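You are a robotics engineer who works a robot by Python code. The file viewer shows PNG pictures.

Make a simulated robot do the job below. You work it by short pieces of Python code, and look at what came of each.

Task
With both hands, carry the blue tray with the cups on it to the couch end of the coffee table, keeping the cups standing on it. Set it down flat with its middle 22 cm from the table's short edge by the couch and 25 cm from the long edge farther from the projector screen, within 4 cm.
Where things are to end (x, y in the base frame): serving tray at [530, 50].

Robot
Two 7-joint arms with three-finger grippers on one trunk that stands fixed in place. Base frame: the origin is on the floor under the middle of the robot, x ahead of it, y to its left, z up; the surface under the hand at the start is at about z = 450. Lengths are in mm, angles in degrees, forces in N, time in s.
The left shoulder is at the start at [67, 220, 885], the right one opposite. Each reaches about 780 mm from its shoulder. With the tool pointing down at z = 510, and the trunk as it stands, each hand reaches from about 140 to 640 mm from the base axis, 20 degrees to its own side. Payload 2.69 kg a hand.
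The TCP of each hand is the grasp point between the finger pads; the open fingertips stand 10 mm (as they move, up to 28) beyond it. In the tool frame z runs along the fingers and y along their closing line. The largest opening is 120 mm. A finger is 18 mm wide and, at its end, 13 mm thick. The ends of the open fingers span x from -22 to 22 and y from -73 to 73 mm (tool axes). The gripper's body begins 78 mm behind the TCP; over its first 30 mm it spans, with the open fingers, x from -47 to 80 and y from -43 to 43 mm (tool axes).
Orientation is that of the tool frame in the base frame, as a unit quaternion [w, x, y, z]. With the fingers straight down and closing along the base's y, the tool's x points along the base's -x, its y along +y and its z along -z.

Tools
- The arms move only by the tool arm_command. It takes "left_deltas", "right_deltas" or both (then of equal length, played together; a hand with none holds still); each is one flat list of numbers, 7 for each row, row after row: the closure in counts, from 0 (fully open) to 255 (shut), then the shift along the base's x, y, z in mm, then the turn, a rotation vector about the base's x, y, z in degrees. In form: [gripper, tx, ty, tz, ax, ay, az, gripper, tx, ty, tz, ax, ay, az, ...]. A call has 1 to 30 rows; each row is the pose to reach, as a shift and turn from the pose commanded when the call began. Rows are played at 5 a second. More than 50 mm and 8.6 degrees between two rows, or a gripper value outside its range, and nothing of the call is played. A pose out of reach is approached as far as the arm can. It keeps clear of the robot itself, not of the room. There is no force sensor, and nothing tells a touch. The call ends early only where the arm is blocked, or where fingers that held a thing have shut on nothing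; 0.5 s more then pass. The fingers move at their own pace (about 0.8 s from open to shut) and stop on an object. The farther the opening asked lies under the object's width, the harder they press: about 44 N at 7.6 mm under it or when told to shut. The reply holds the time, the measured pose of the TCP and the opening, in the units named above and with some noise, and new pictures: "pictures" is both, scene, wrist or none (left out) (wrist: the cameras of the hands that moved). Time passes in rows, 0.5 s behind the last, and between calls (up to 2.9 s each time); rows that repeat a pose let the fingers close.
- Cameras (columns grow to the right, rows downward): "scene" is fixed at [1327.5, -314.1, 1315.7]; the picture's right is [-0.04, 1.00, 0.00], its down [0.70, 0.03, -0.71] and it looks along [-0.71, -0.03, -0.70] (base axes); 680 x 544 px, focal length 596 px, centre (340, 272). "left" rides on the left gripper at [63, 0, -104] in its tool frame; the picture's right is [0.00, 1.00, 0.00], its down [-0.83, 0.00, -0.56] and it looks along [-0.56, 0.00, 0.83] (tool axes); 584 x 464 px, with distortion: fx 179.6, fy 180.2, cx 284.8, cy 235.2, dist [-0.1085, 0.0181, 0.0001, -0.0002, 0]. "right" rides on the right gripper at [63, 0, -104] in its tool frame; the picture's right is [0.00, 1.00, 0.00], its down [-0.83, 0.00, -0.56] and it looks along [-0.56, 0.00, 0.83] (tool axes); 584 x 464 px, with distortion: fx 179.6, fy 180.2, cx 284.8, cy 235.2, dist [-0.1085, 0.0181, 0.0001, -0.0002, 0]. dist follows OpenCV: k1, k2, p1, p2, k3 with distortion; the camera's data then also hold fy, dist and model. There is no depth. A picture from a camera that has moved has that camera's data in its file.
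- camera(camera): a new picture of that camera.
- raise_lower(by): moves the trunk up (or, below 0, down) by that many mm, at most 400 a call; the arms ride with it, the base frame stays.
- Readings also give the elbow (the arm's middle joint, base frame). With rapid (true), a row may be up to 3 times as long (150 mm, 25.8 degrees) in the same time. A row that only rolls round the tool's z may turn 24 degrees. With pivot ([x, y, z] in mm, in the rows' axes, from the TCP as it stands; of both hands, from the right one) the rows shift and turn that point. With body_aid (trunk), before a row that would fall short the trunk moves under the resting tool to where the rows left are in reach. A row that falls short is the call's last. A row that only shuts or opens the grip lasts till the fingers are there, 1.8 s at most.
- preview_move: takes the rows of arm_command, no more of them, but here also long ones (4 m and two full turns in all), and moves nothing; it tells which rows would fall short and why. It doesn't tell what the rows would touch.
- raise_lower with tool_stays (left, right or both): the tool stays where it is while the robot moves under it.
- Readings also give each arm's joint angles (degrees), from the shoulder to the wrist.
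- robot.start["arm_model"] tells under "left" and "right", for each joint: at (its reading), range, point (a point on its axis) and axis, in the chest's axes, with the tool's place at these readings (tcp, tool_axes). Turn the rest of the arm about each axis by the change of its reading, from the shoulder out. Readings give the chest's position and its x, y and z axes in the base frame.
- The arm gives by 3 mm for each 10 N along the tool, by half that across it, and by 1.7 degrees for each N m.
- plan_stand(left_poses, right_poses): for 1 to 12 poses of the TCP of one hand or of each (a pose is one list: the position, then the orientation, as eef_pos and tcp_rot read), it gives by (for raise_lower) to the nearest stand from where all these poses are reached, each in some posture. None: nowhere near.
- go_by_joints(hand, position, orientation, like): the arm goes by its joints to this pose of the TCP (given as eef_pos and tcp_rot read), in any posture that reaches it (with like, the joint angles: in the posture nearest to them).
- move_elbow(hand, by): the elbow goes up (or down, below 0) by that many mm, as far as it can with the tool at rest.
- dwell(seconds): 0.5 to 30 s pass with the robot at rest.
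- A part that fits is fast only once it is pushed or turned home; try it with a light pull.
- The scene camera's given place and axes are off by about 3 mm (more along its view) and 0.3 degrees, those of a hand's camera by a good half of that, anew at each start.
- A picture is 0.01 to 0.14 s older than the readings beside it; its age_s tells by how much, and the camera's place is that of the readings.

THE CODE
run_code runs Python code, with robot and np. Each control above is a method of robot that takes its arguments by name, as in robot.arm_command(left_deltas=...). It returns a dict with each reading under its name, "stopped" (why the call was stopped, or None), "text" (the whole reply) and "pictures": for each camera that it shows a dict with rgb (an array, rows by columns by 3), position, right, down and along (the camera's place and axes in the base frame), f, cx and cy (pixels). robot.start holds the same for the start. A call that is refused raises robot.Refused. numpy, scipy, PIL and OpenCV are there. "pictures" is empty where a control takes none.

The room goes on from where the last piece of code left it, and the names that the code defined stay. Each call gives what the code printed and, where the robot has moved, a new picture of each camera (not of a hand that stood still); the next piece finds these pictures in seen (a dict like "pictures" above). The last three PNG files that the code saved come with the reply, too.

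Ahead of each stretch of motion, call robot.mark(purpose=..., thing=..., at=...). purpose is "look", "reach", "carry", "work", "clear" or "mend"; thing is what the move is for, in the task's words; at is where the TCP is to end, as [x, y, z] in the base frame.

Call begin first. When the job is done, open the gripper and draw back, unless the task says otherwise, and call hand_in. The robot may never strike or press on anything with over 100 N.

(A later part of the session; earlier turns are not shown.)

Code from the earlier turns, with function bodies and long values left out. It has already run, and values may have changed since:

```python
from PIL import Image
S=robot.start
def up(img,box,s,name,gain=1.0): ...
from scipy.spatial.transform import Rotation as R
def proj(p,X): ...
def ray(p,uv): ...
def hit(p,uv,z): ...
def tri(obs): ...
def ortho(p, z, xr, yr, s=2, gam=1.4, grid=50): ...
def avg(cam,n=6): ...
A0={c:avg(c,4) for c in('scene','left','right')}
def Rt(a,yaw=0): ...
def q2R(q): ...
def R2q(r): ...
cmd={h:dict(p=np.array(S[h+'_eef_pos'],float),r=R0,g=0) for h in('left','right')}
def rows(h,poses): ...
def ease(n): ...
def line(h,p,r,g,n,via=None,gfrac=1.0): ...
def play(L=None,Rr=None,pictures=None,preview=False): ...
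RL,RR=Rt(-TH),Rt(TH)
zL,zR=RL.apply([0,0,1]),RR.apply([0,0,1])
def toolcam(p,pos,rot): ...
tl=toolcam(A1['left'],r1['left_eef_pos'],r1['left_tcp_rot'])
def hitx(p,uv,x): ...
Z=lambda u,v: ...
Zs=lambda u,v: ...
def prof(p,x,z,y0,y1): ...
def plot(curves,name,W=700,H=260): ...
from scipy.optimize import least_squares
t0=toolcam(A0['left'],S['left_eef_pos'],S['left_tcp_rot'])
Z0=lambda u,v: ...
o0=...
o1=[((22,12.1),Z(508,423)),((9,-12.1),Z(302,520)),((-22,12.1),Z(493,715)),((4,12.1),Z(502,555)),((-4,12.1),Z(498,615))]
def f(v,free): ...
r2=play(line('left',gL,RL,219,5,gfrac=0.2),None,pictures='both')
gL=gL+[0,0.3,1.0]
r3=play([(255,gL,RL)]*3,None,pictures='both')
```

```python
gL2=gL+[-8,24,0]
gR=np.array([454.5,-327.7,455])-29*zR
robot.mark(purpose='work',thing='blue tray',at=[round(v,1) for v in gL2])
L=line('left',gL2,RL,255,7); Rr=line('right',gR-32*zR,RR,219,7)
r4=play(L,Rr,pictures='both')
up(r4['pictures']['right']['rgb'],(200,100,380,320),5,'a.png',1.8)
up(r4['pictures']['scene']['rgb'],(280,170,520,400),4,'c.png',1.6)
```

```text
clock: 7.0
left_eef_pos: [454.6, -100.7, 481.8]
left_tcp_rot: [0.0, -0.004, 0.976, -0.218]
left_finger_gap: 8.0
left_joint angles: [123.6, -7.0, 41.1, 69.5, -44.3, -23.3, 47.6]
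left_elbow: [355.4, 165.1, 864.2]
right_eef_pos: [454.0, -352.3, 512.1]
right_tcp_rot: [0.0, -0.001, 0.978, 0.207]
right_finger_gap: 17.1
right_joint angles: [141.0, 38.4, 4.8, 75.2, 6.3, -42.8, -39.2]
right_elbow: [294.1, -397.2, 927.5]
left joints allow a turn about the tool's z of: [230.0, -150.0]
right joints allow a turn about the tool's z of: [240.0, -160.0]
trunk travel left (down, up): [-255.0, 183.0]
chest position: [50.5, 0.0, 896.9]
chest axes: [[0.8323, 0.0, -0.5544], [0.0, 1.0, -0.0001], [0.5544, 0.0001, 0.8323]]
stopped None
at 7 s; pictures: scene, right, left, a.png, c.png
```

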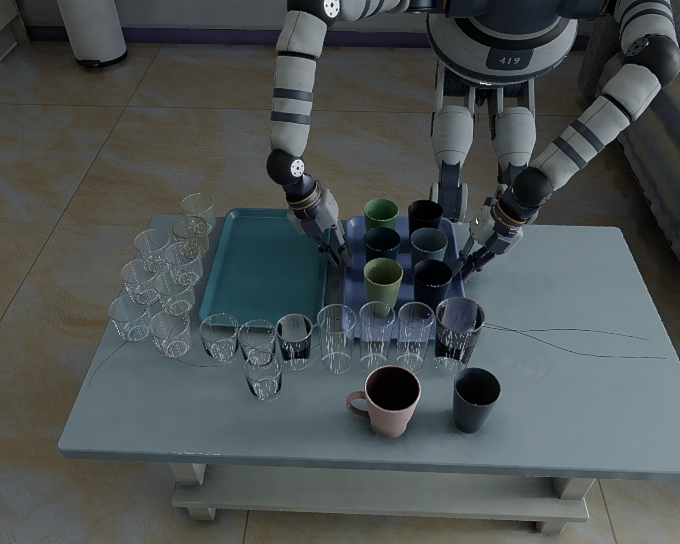

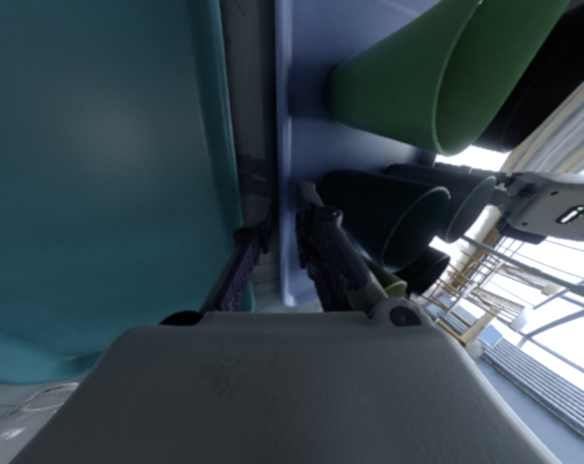

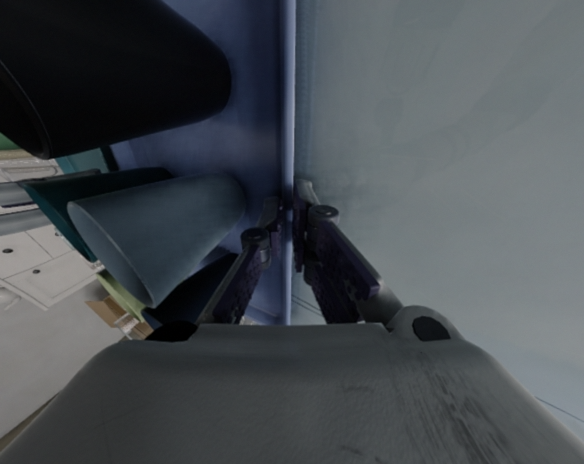

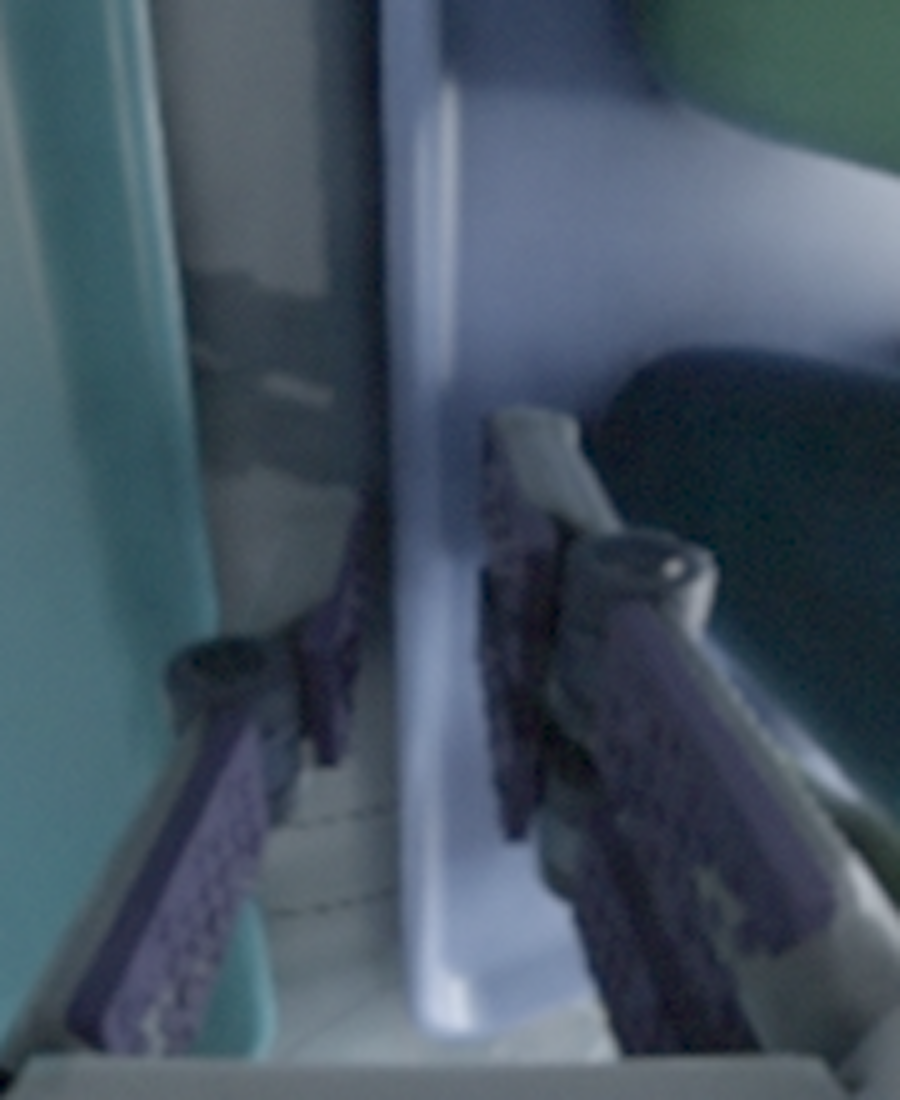

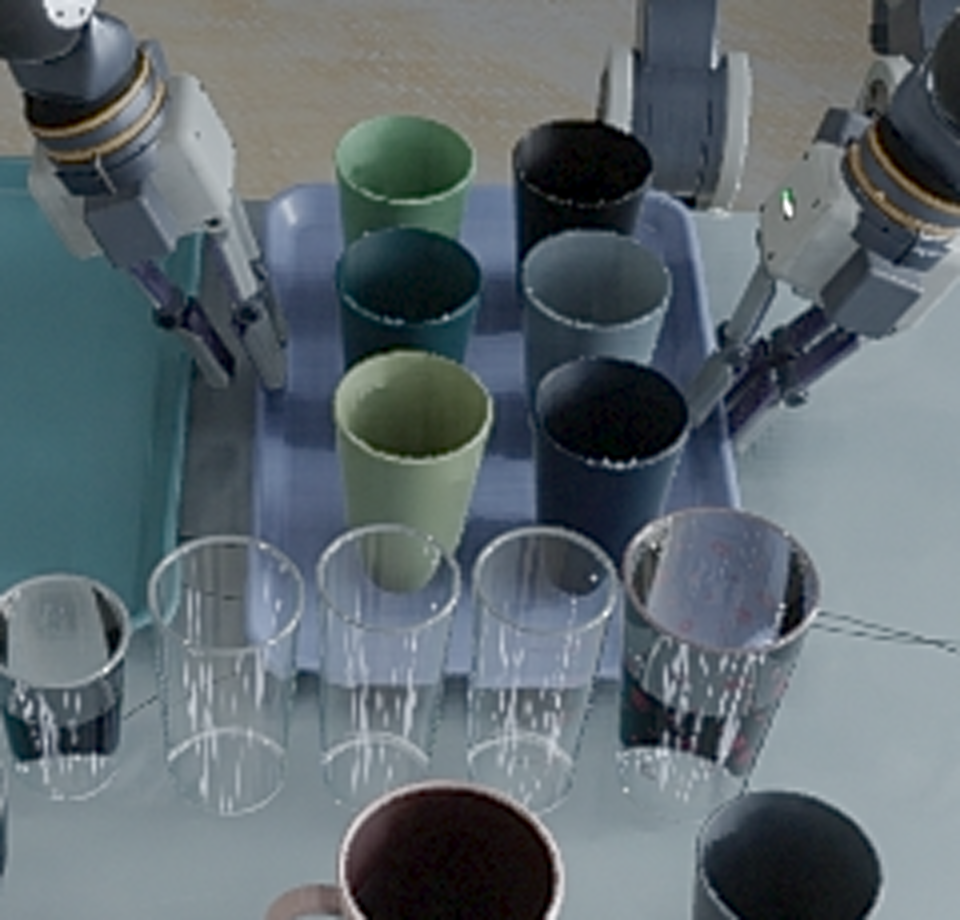

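```python
gR=gR+[0,-1.2,0]; print(gR)
robot.mark(purpose='reach',thing='blue tray',at=[round(v,1) for v in gR])
Rr=line('right',gR-2*zR,RR,219,4)+[(255,gR-1.2*zR,RR),(255,gR-0.4*zR,RR),(255,gR,RR)]
r5=play(None,Rr,pictures='both')
up(r5['pictures']['right']['rgb'],(200,100,380,320),5,'a.png',1.8)
up(r5['pictures']['scene']['rgb'],(280,170,520,400),4,'c.png',1.6)
```

```text
[ 454.5        -340.69536265  481.49281827]
clock: 9.4
left_eef_pos: [454.6, -100.3, 481.6]
left_tcp_rot: [0.0, -0.002, 0.976, -0.216]
left_finger_gap: 8.4
left_joint angles: [123.5, -7.0, 41.1, 69.3, -44.3, -23.6, 47.4]
left_elbow: [355.4, 165.1, 864.2]
right_eef_pos: [454.4, -341.7, 482.0]
right_tcp_rot: [-0.001, -0.001, 0.978, 0.21]
right_finger_gap: 8.1
right_joint angles: [135.0, 37.5, 8.2, 72.4, 7.5, -41.0, -40.3]
right_elbow: [301.5, -393.0, 902.8]
right joints allow a turn about the tool's z of: [240.0, -160.0]
trunk travel left (down, up): [-255.0, 183.0]
chest position: [50.4, -0.1, 896.9]
chest axes: [[0.8323, 0.0, -0.5543], [0.0, 1.0, 0.0], [0.5543, 0.0, 0.8323]]
stopped None
at 9 s; pictures: scene, right, a.png, c.png
```

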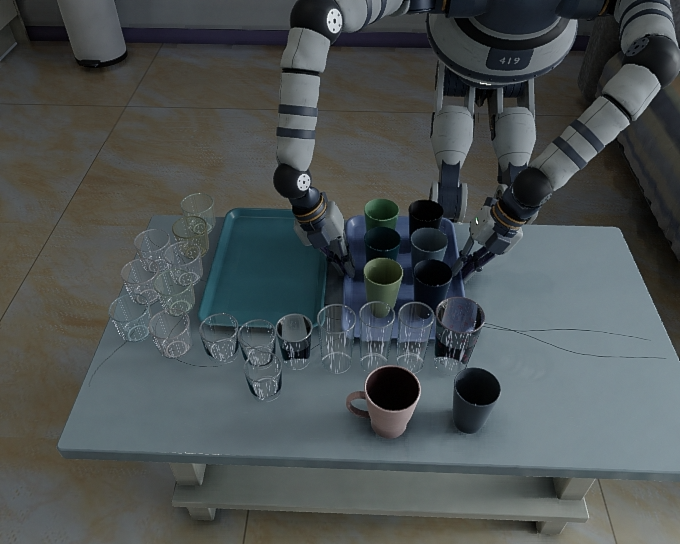

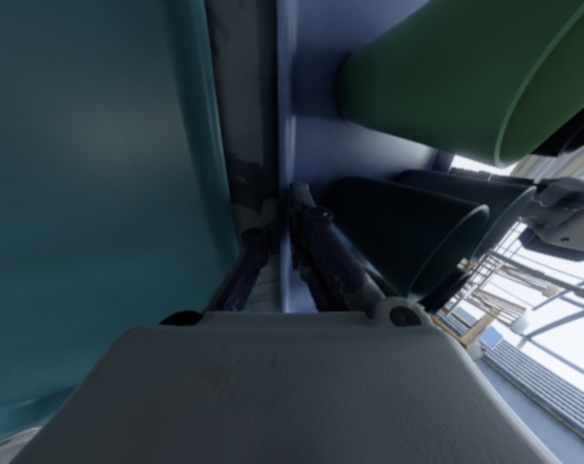

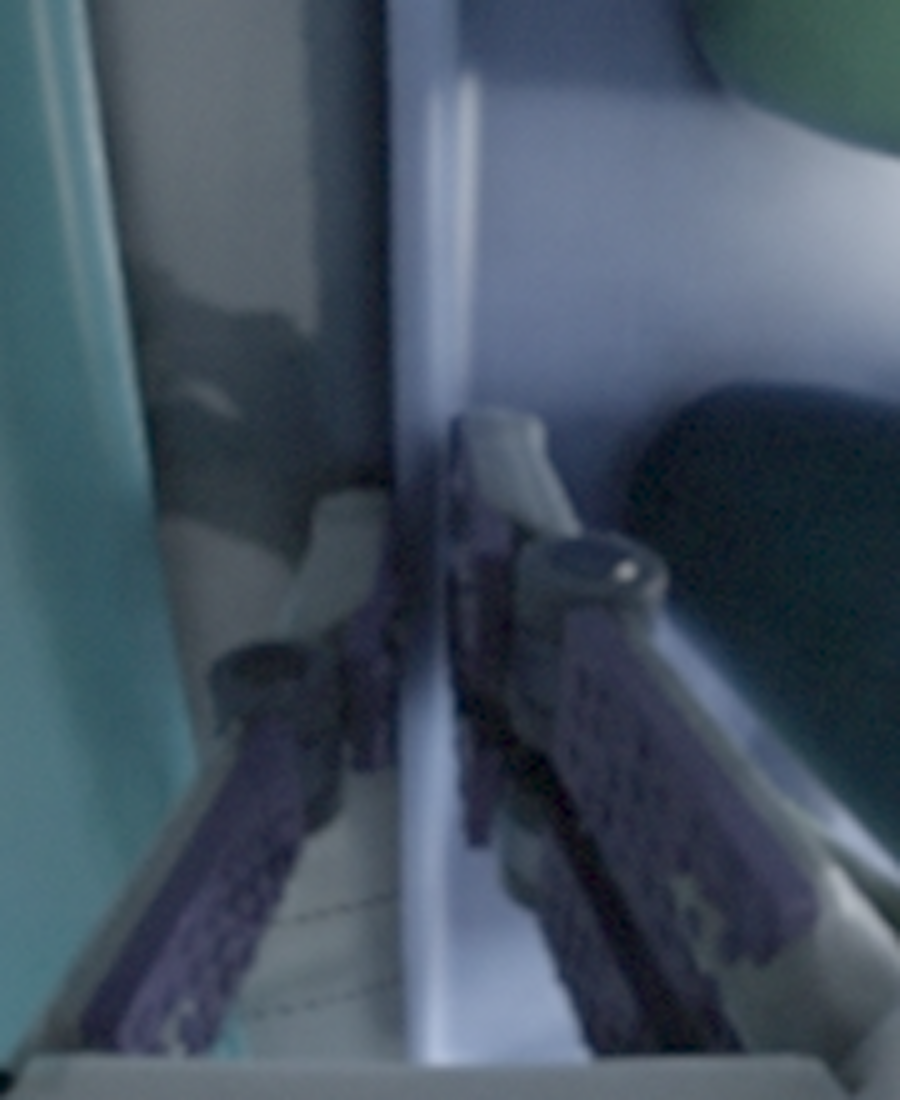

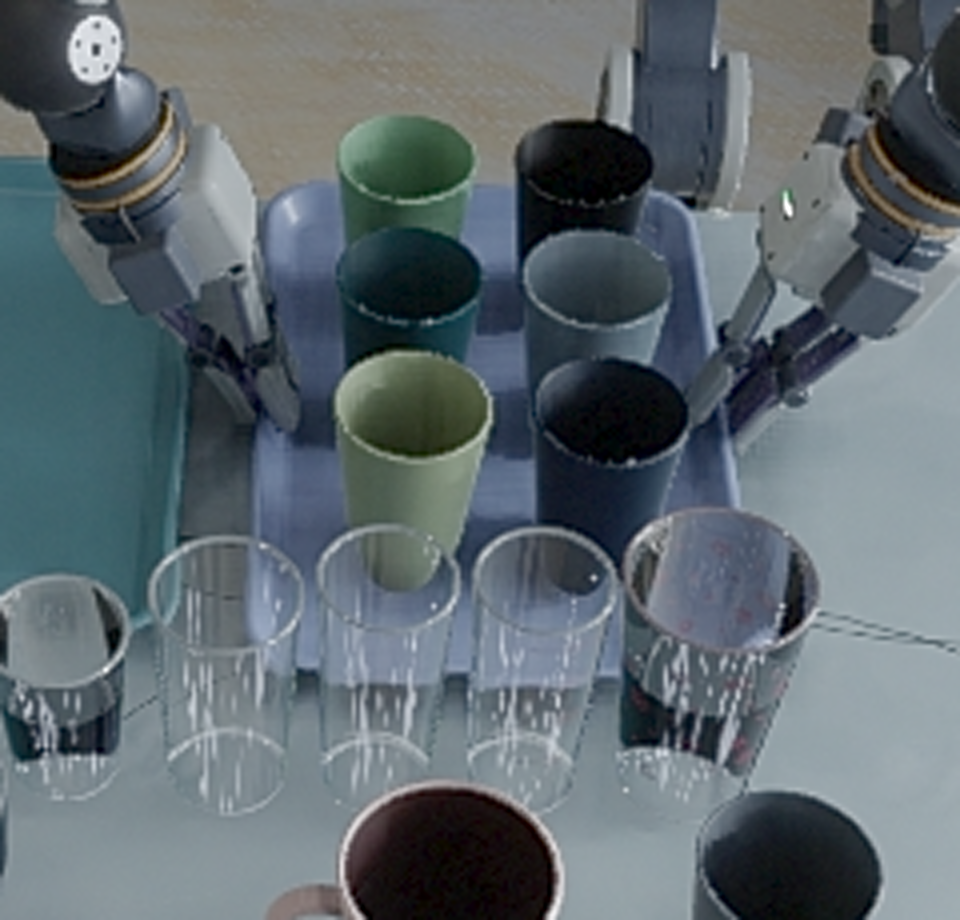

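```python
bL=cmd['left']['p'].copy(); bR=cmd['right']['p'].copy()
D=np.array([75.5,271.5,0])
def both(offs,g=255): return [(g,bL+o,RL) for o in offs],[(g,bR+o,RR) for o in offs]
U=np.array([-8,0,50.])
play(*both([U,U+[0,100,0],U+[0,200,0],[20,271,50],D+[0,0,40],D]),preview=True)
robot.mark(purpose='carry',thing='blue tray with the cups',at=[round(v,1) for v in bR+D])
r6=play(*both([U*s for s in ease(8)]),pictures='both')
up(r6['pictures']['scene']['rgb'],(280,150,540,400),4,'c.png',1.6)
```

```text
every row is in reach
clock: 11.5
left_eef_pos: [446.8, -98.4, 529.1]
left_tcp_rot: [-0.001, -0.002, 0.977, -0.215]
left_finger_gap: 8.4
left_joint angles: [132.9, -5.3, 42.4, 79.2, -45.4, -23.6, 53.6]
left_elbow: [355.5, 176.0, 909.1]
right_eef_pos: [447.1, -340.9, 529.5]
right_tcp_rot: [-0.002, -0.002, 0.977, 0.212]
right_finger_gap: 8.1
right_joint angles: [147.0, 38.3, 2.5, 81.7, 5.5, -41.2, -37.8]
right_elbow: [290.3, -398.3, 947.0]
left joints allow a turn about the tool's z of: [240.0, -150.0]
right joints allow a turn about the tool's z of: [240.0, -170.0]
trunk travel left (down, up): [-255.0, 183.0]
chest position: [51.7, 1.0, 894.8]
chest axes: [[0.8314, 0.0001, -0.5556], [0.0, 1.0, 0.0001], [0.5556, -0.0001, 0.8314]]
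stopped None
at 11 s; pictures: scene, right, left, c.png
```

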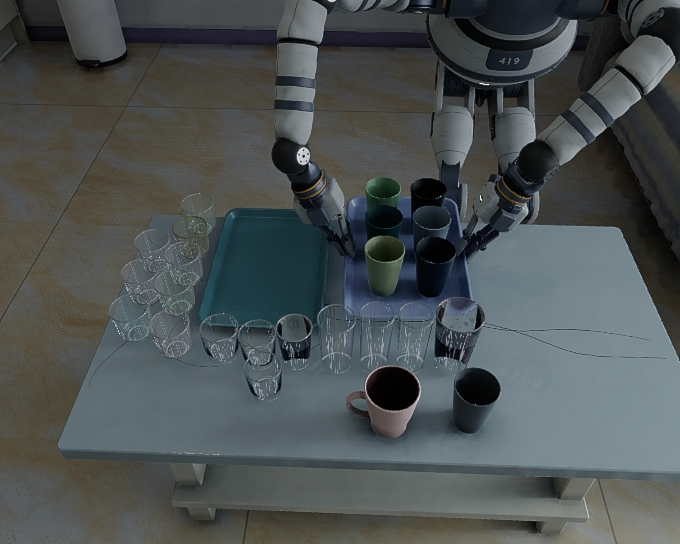

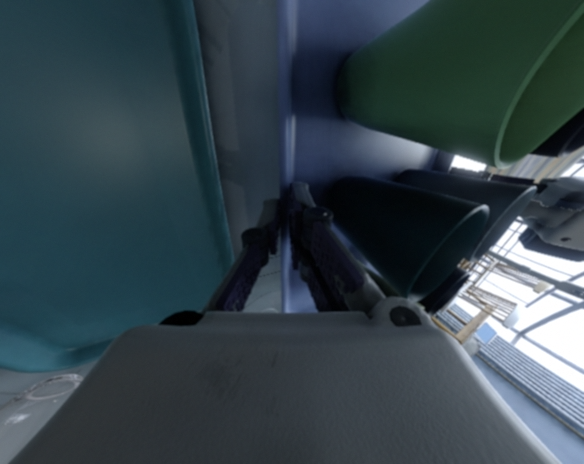

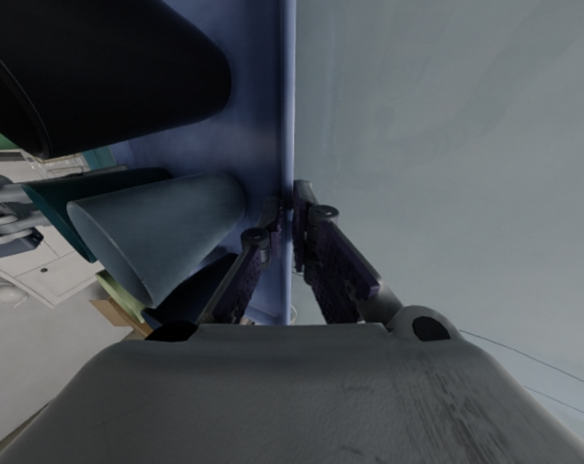

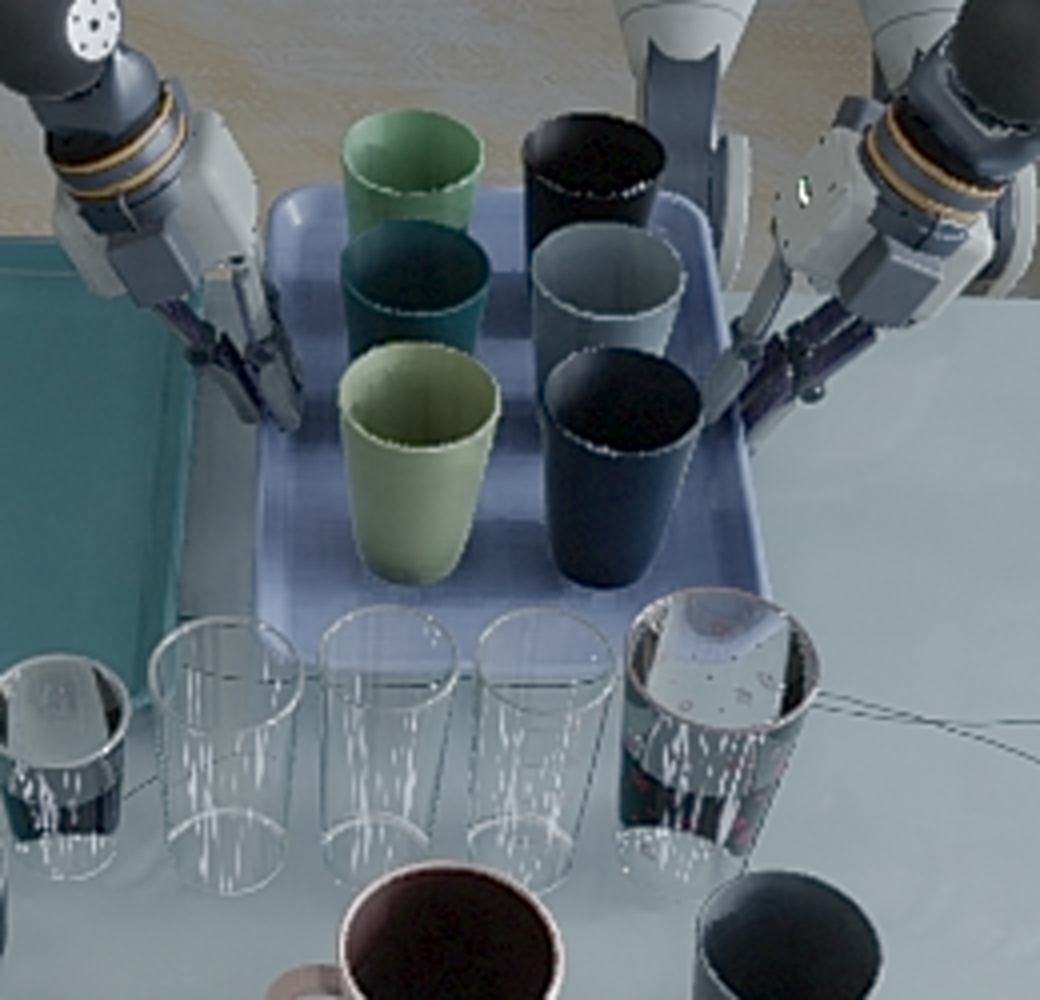

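```python
from scipy.interpolate import BSpline
C=np.array([U,[-8,90,50],[-8,190,50],[-4,258,50],[38,276,48],[75.5,273,34],[75.5,273,14],[75.5,273,0.]])
k=3;n=len(C);kn=np.r_[[0]*k,np.linspace(0,1,n-k+1),[1]*k]
pts=BSpline(kn,C,k)(np.linspace(0,1,2000)); sl_=np.r_[0,np.cumsum(np.linalg.norm(np.diff(pts,axis=0),axis=1))]
offs=np.array([[np.interp(s*sl_[-1],sl_,pts[:,j]) for j in range(3)] for s in ease(30)])
# tall glass: top centre from scene + left start pictures
G,e=tri([(A0['scene'],(460.3,314.3)),(A0['left'],(200.5,247.5))]); print(G,e)
Gb=hit(A0['scene'],(449.5,364.5),445); print(Gb)
def clr(o,G):
    d=np.abs(G[:2]-(np.array([453.5,-221])+o[:2]))-np.array([175-25,119-25])
    return np.linalg.norm(np.maximum(d,0))+min(d.max(),0)-25-36
for o in offs: print(o.round(1),round(clr(o,G),1),round(clr(o,Gb),1))
play(*both(offs),preview=True)
```

```text
[ 644.25847509 -136.68183251  546.87909015] [array([-1.3, -0.7]), array([1.1, 0.3])]
[ 676.18862813 -142.79684558  445.        ]
[-8.   1.2 50. ] -12.2 19.7
[-8.   4.6 50. ] -12.2 19.7
[-8.  10.2 50. ] -12.2 19.7
[-8.  17.6 50. ] -12.2 19.7
[-8.  26.9 50. ] -12.2 19.7
[-8.  37.7 50. ] -12.2 19.7
[-8. 50. 50.] -12.2 19.7
[-8.  63.6 50. ] -12.3 19.7
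[-8.  78.4 50. ] -12.3 19.7
[-8.  94.1 50. ] -12.3 19.6
[ -7.9 110.6  50. ] -12.3 19.6
[ -7.8 127.7  50. ] -12.4 19.5
[ -7.7 145.4  50. ] -12.5 19.4
[ -7.5 163.3  50. ] -12.7 19.2
[ -7.2 181.4  50. ] -12.9 19.5
[ -6.7 199.5  50. ] -9.0 23.0
[ -5.5 217.5  50. ] -0.4 29.4
[ -2.9 234.9  49.9] 10.4 37.2
[  3.  250.9  49.6] 20.8 44.1
[ 14.  263.1  49. ] 27.9 47.2
[ 27.9 270.1  47.6] 31.7 46.7
[ 42.  273.3  45. ] 33.9 44.6
[ 54.9 274.1  40.8] 34.8 42.5
[ 65.6 273.8  34.8] 34.5 40.8
[ 72.4 273.3  26.5] 33.9 40.0
[ 74.8 273.1  17.6] 33.7 39.9
[ 75.4 273.   10.2] 33.7 39.8
[ 75.5 273.    4.6] 33.7 39.8
[ 75.5 273.    1.2] 33.7 39.8
[ 75.5 273.    0. ] 33.7 39.8
every row is in reach
at 11 s; pictures: scene
```

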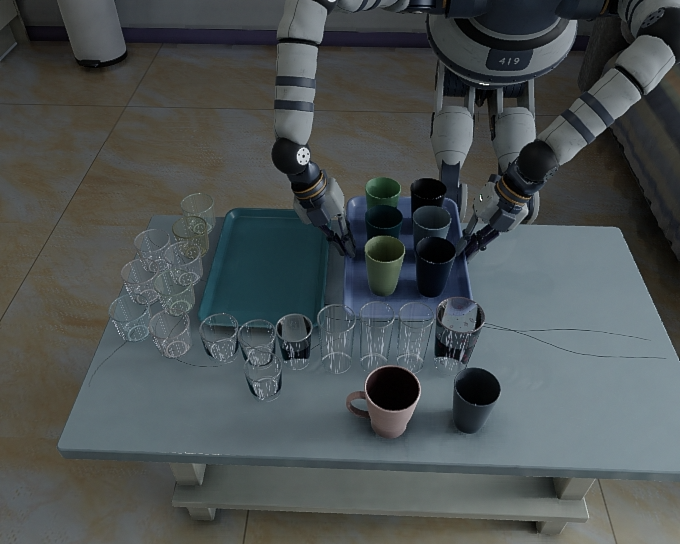

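```python
G,e=tri([(A0['scene'],(460.3,314.3)),(A0['left'],(199.5,267.0))]); print(G,e)
print(min(clr(o,G) for o in offs))
a=A0['scene']['rgb'].astype(float); b=avg('scene',4)['rgb'].astype(float)
d=np.clip(np.abs(a-b*a.mean()/b.mean())*4,0,255).astype(np.uint8)
up(d,(80,170,540,450),2.5,'a.png')
```

```text
[ 673.81542248 -140.13881464  577.25210014] [array([1.1, 0.6]), array([-0.9, -0.2])]
16.826032807145722
at 11 s; pictures: a.png
```

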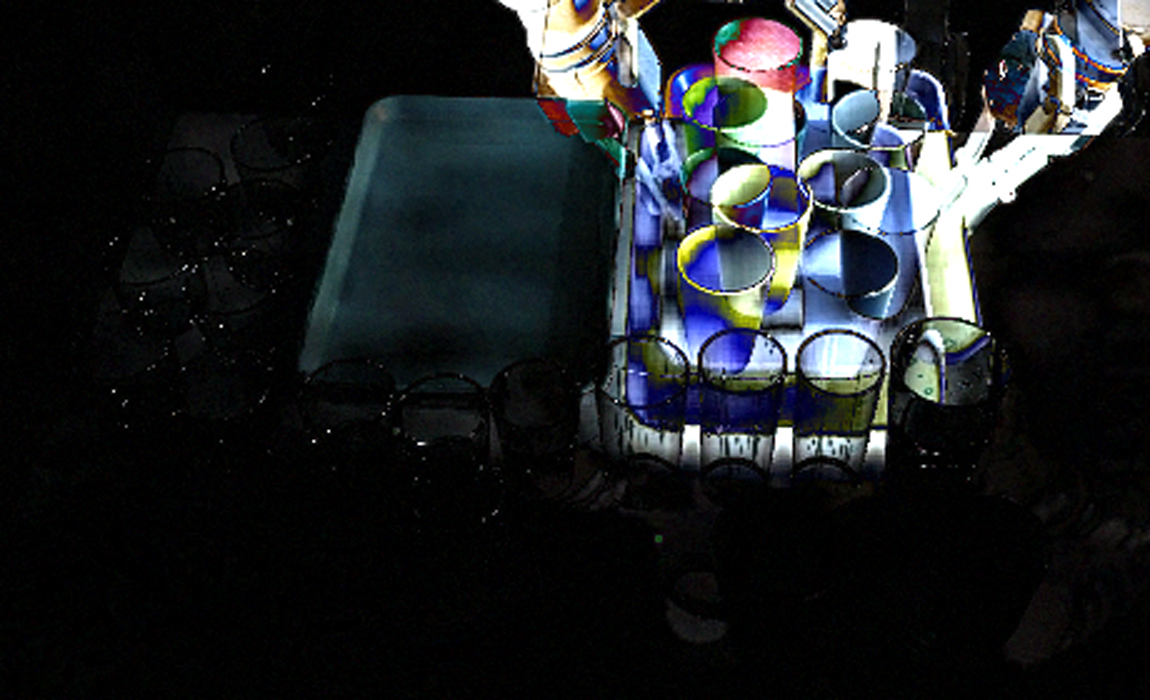

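```python
robot.mark(purpose='carry',thing='blue tray with the cups',at=[round(v,1) for v in bR+offs[-1]])
r7=play(*both(offs),pictures='both')
up(r7['pictures']['scene']['rgb'],(400,150,680,420),4,'c.png',1.6)
Image.fromarray(ortho(r7['pictures']['scene'],467,(250,760),(-200,320),2,1.5)).save('a.png')
```

```text
clock: 17.6
left_eef_pos: [529.9, 173.7, 481.1]
left_tcp_rot: [0.0, -0.002, 0.976, -0.218]
left_finger_gap: 8.2
left_joint angles: [118.5, 29.7, 50.6, 62.6, -39.2, -43.5, 5.6]
left_elbow: [327.0, 345.2, 841.7]
right_eef_pos: [530.2, -68.6, 481.7]
right_tcp_rot: [-0.001, -0.003, 0.978, 0.211]
right_finger_gap: 8.1
right_joint angles: [129.1, 0.6, 15.1, 62.1, 16.3, -34.4, -13.0]
right_elbow: [359.8, -217.1, 883.2]
left joints allow a turn about the tool's z of: [190.0, -210.0]
right joints allow a turn about the tool's z of: [200.0, -200.0]
trunk travel left (down, up): [-255.0, 183.0]
chest position: [50.7, -0.8, 895.1]
chest axes: [[0.8322, -0.0001, -0.5545], [0.0, 1.0, -0.0001], [0.5545, 0.0001, 0.8322]]
stopped None
at 18 s; pictures: scene, right, left, c.png, a.png
```

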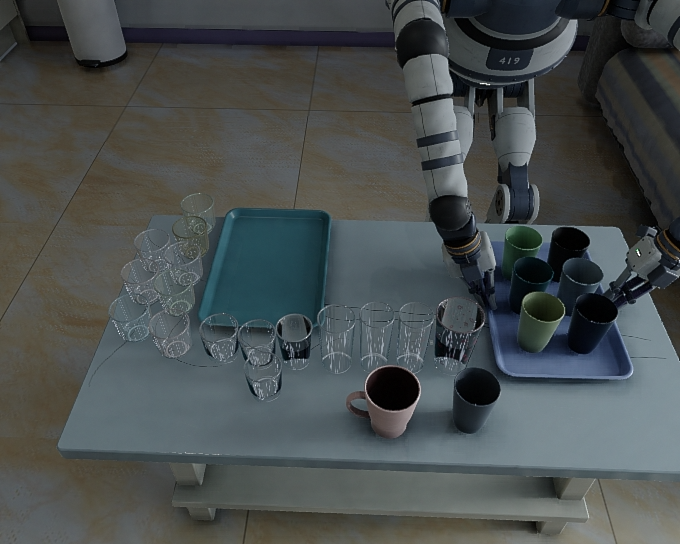

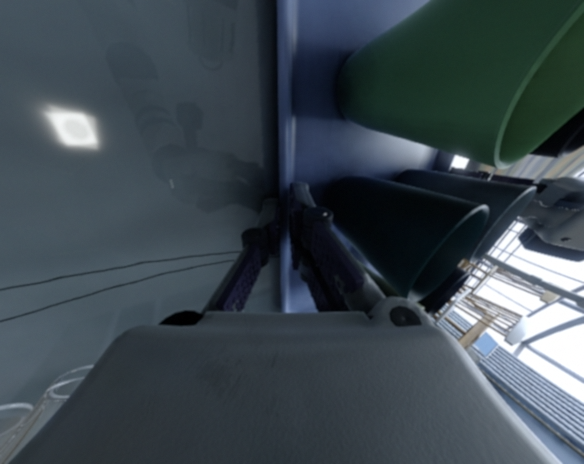

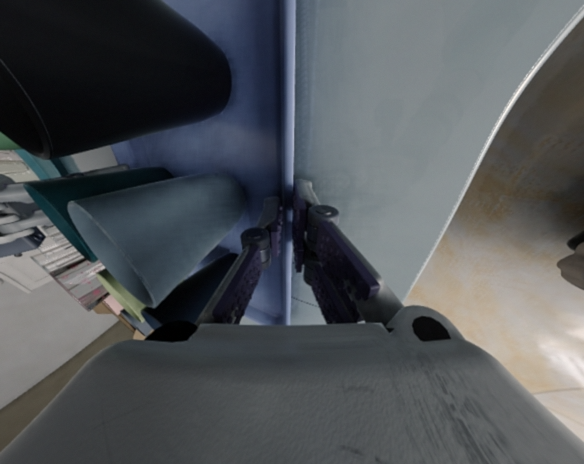

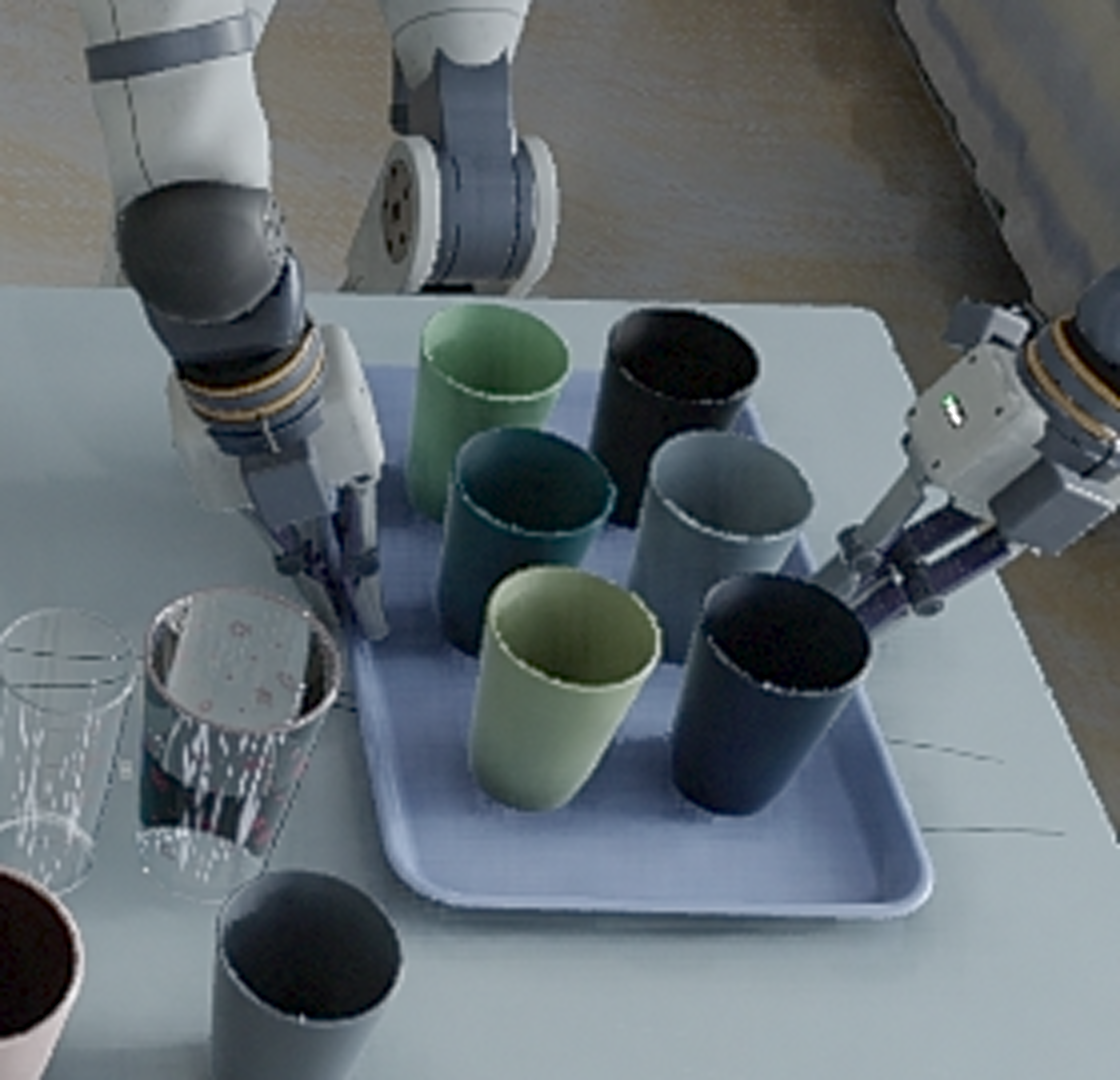

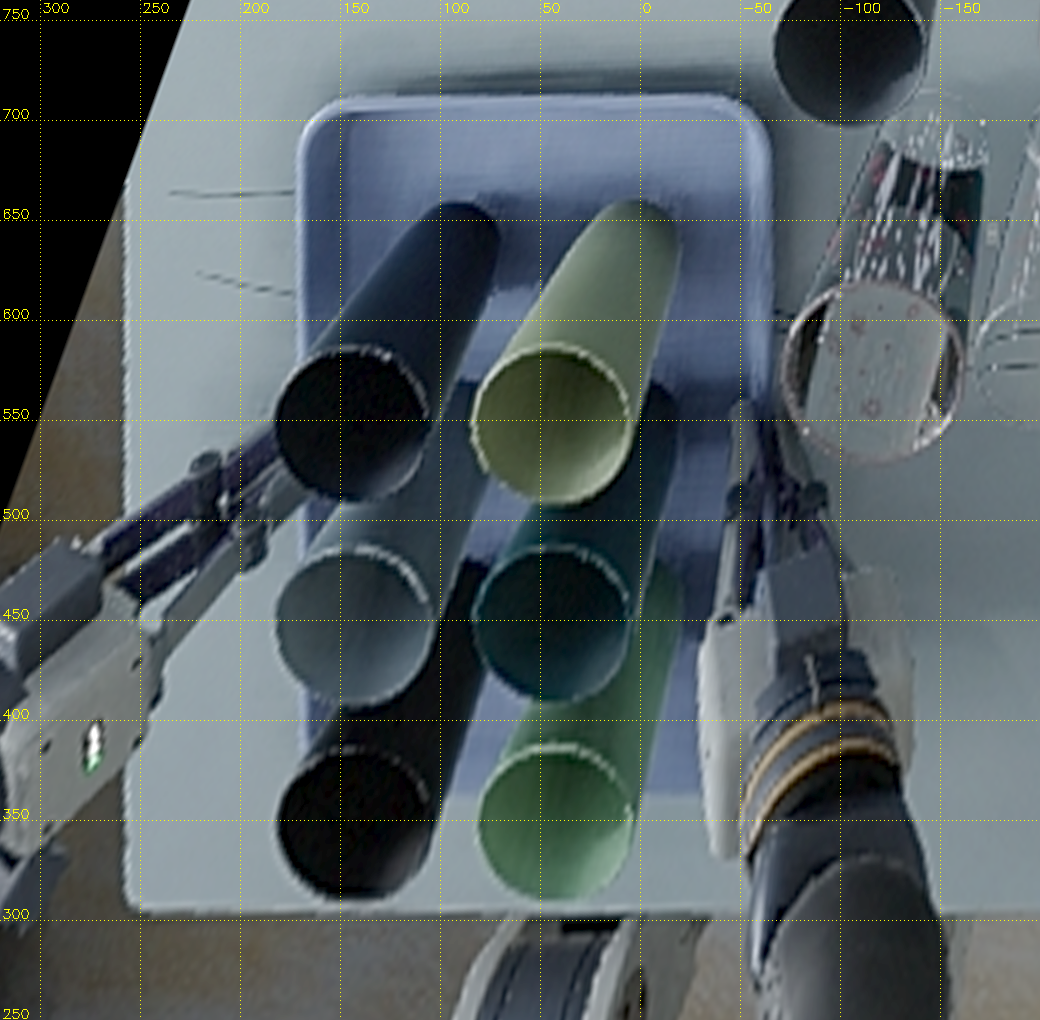

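```python
pL=cmd['left']['p'].copy(); pR=cmd['right']['p'].copy()
robot.mark(purpose='clear',thing='blue tray',at=[round(v,1) for v in pR-170*zR+[-30,0,0]])
L=[(223,pL,RL)]; Rr=[(223,pR,RR)]
for t in ease(10):
    s=170*t; g=min(120,15+0.8*max(0,s-30)); c=round(255*(1-g/120)); b=np.array([-30*t*t,0,0])
    L.append((c,pL-s*zL+b,RL)); Rr.append((c,pR-s*zR+b,RR))
pv=play(L,Rr,preview=True)
if 'every row' in pv['text']:
    r8=play(L,Rr,pictures='both')
    for c,n in zip(('scene','left','right'),'abc'):
        Image.fromarray(ortho(r8['pictures'][c],466,(250,760),(-200,320),1.6,1.5)).save(n+'.png')
```

```text
every row is in reach
clock: 21.1
left_eef_pos: [499.4, 241.6, 635.9]
left_tcp_rot: [0.0, 0.0, 0.978, -0.208]
left_finger_gap: 119.9
left_joint angles: [146.3, 47.6, 44.5, 85.8, -44.9, -55.3, 14.1]
left_elbow: [267.8, 423.0, 942.9]
right_eef_pos: [500.5, -135.5, 636.7]
right_tcp_rot: [0.0, 0.0, 0.978, 0.208]
right_finger_gap: 119.6
right_joint angles: [159.9, 10.3, 9.9, 90.2, 16.0, -38.9, -15.1]
right_elbow: [317.7, -268.5, 1031.4]
left joints allow a turn about the tool's z of: [190.0, -230.0]
right joints allow a turn about the tool's z of: [220.0, -210.0]
trunk travel left (down, up): [-255.0, 183.0]
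chest position: [50.9, -0.8, 894.8]
chest axes: [[0.8318, 0.0, -0.5551], [0.0, 1.0, -0.0001], [0.5551, 0.0001, 0.8318]]
stopped None
at 21 s; pictures: scene, right, left, a.png, b.png, c.png
```

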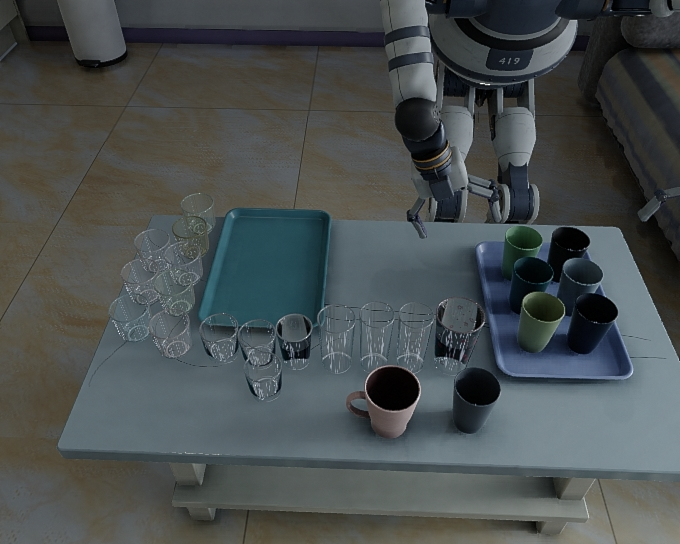

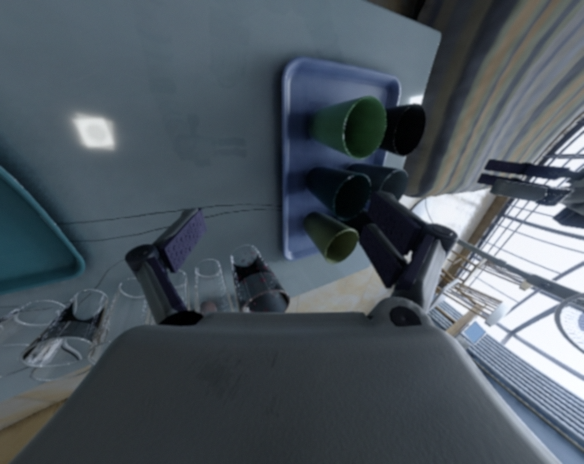

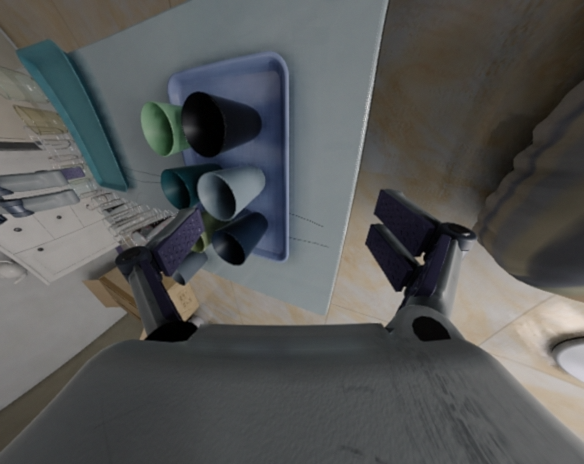

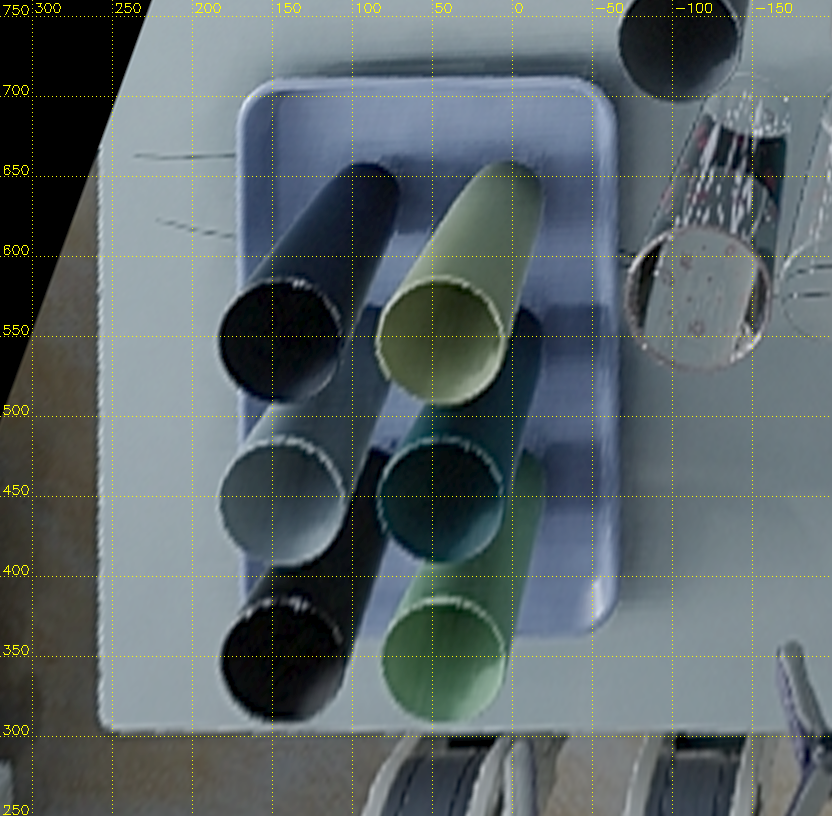

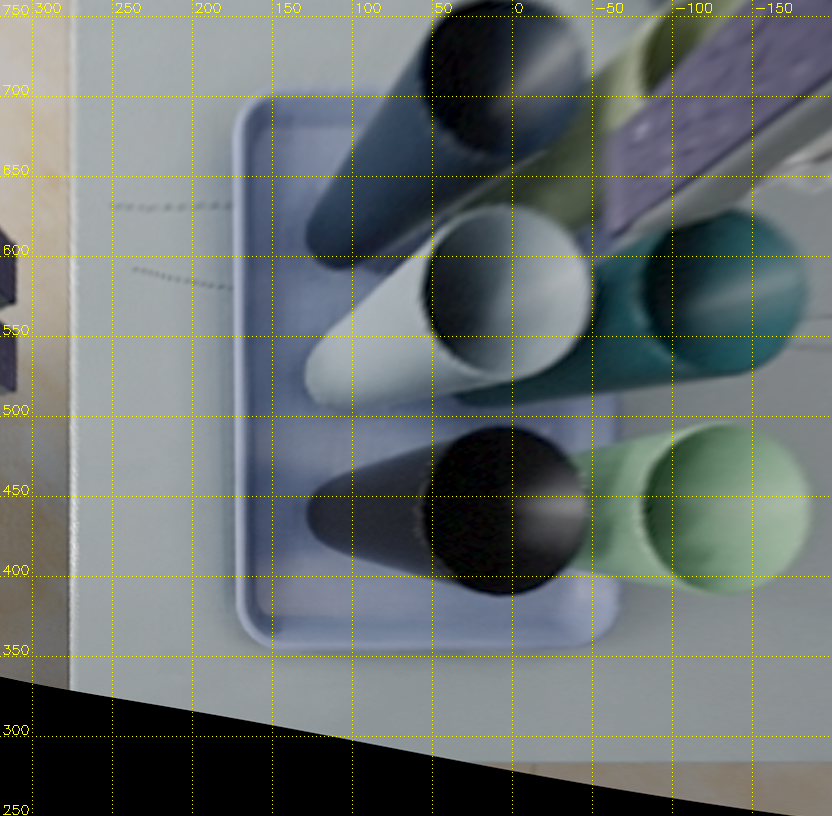

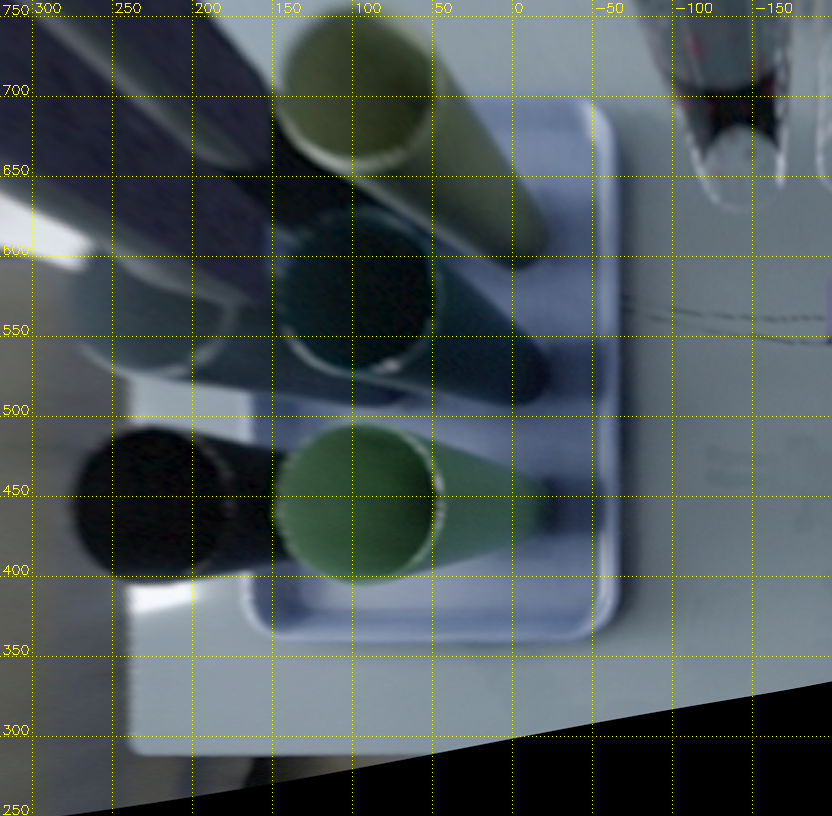

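Request:
hand_in()

```text
Handed in.
```

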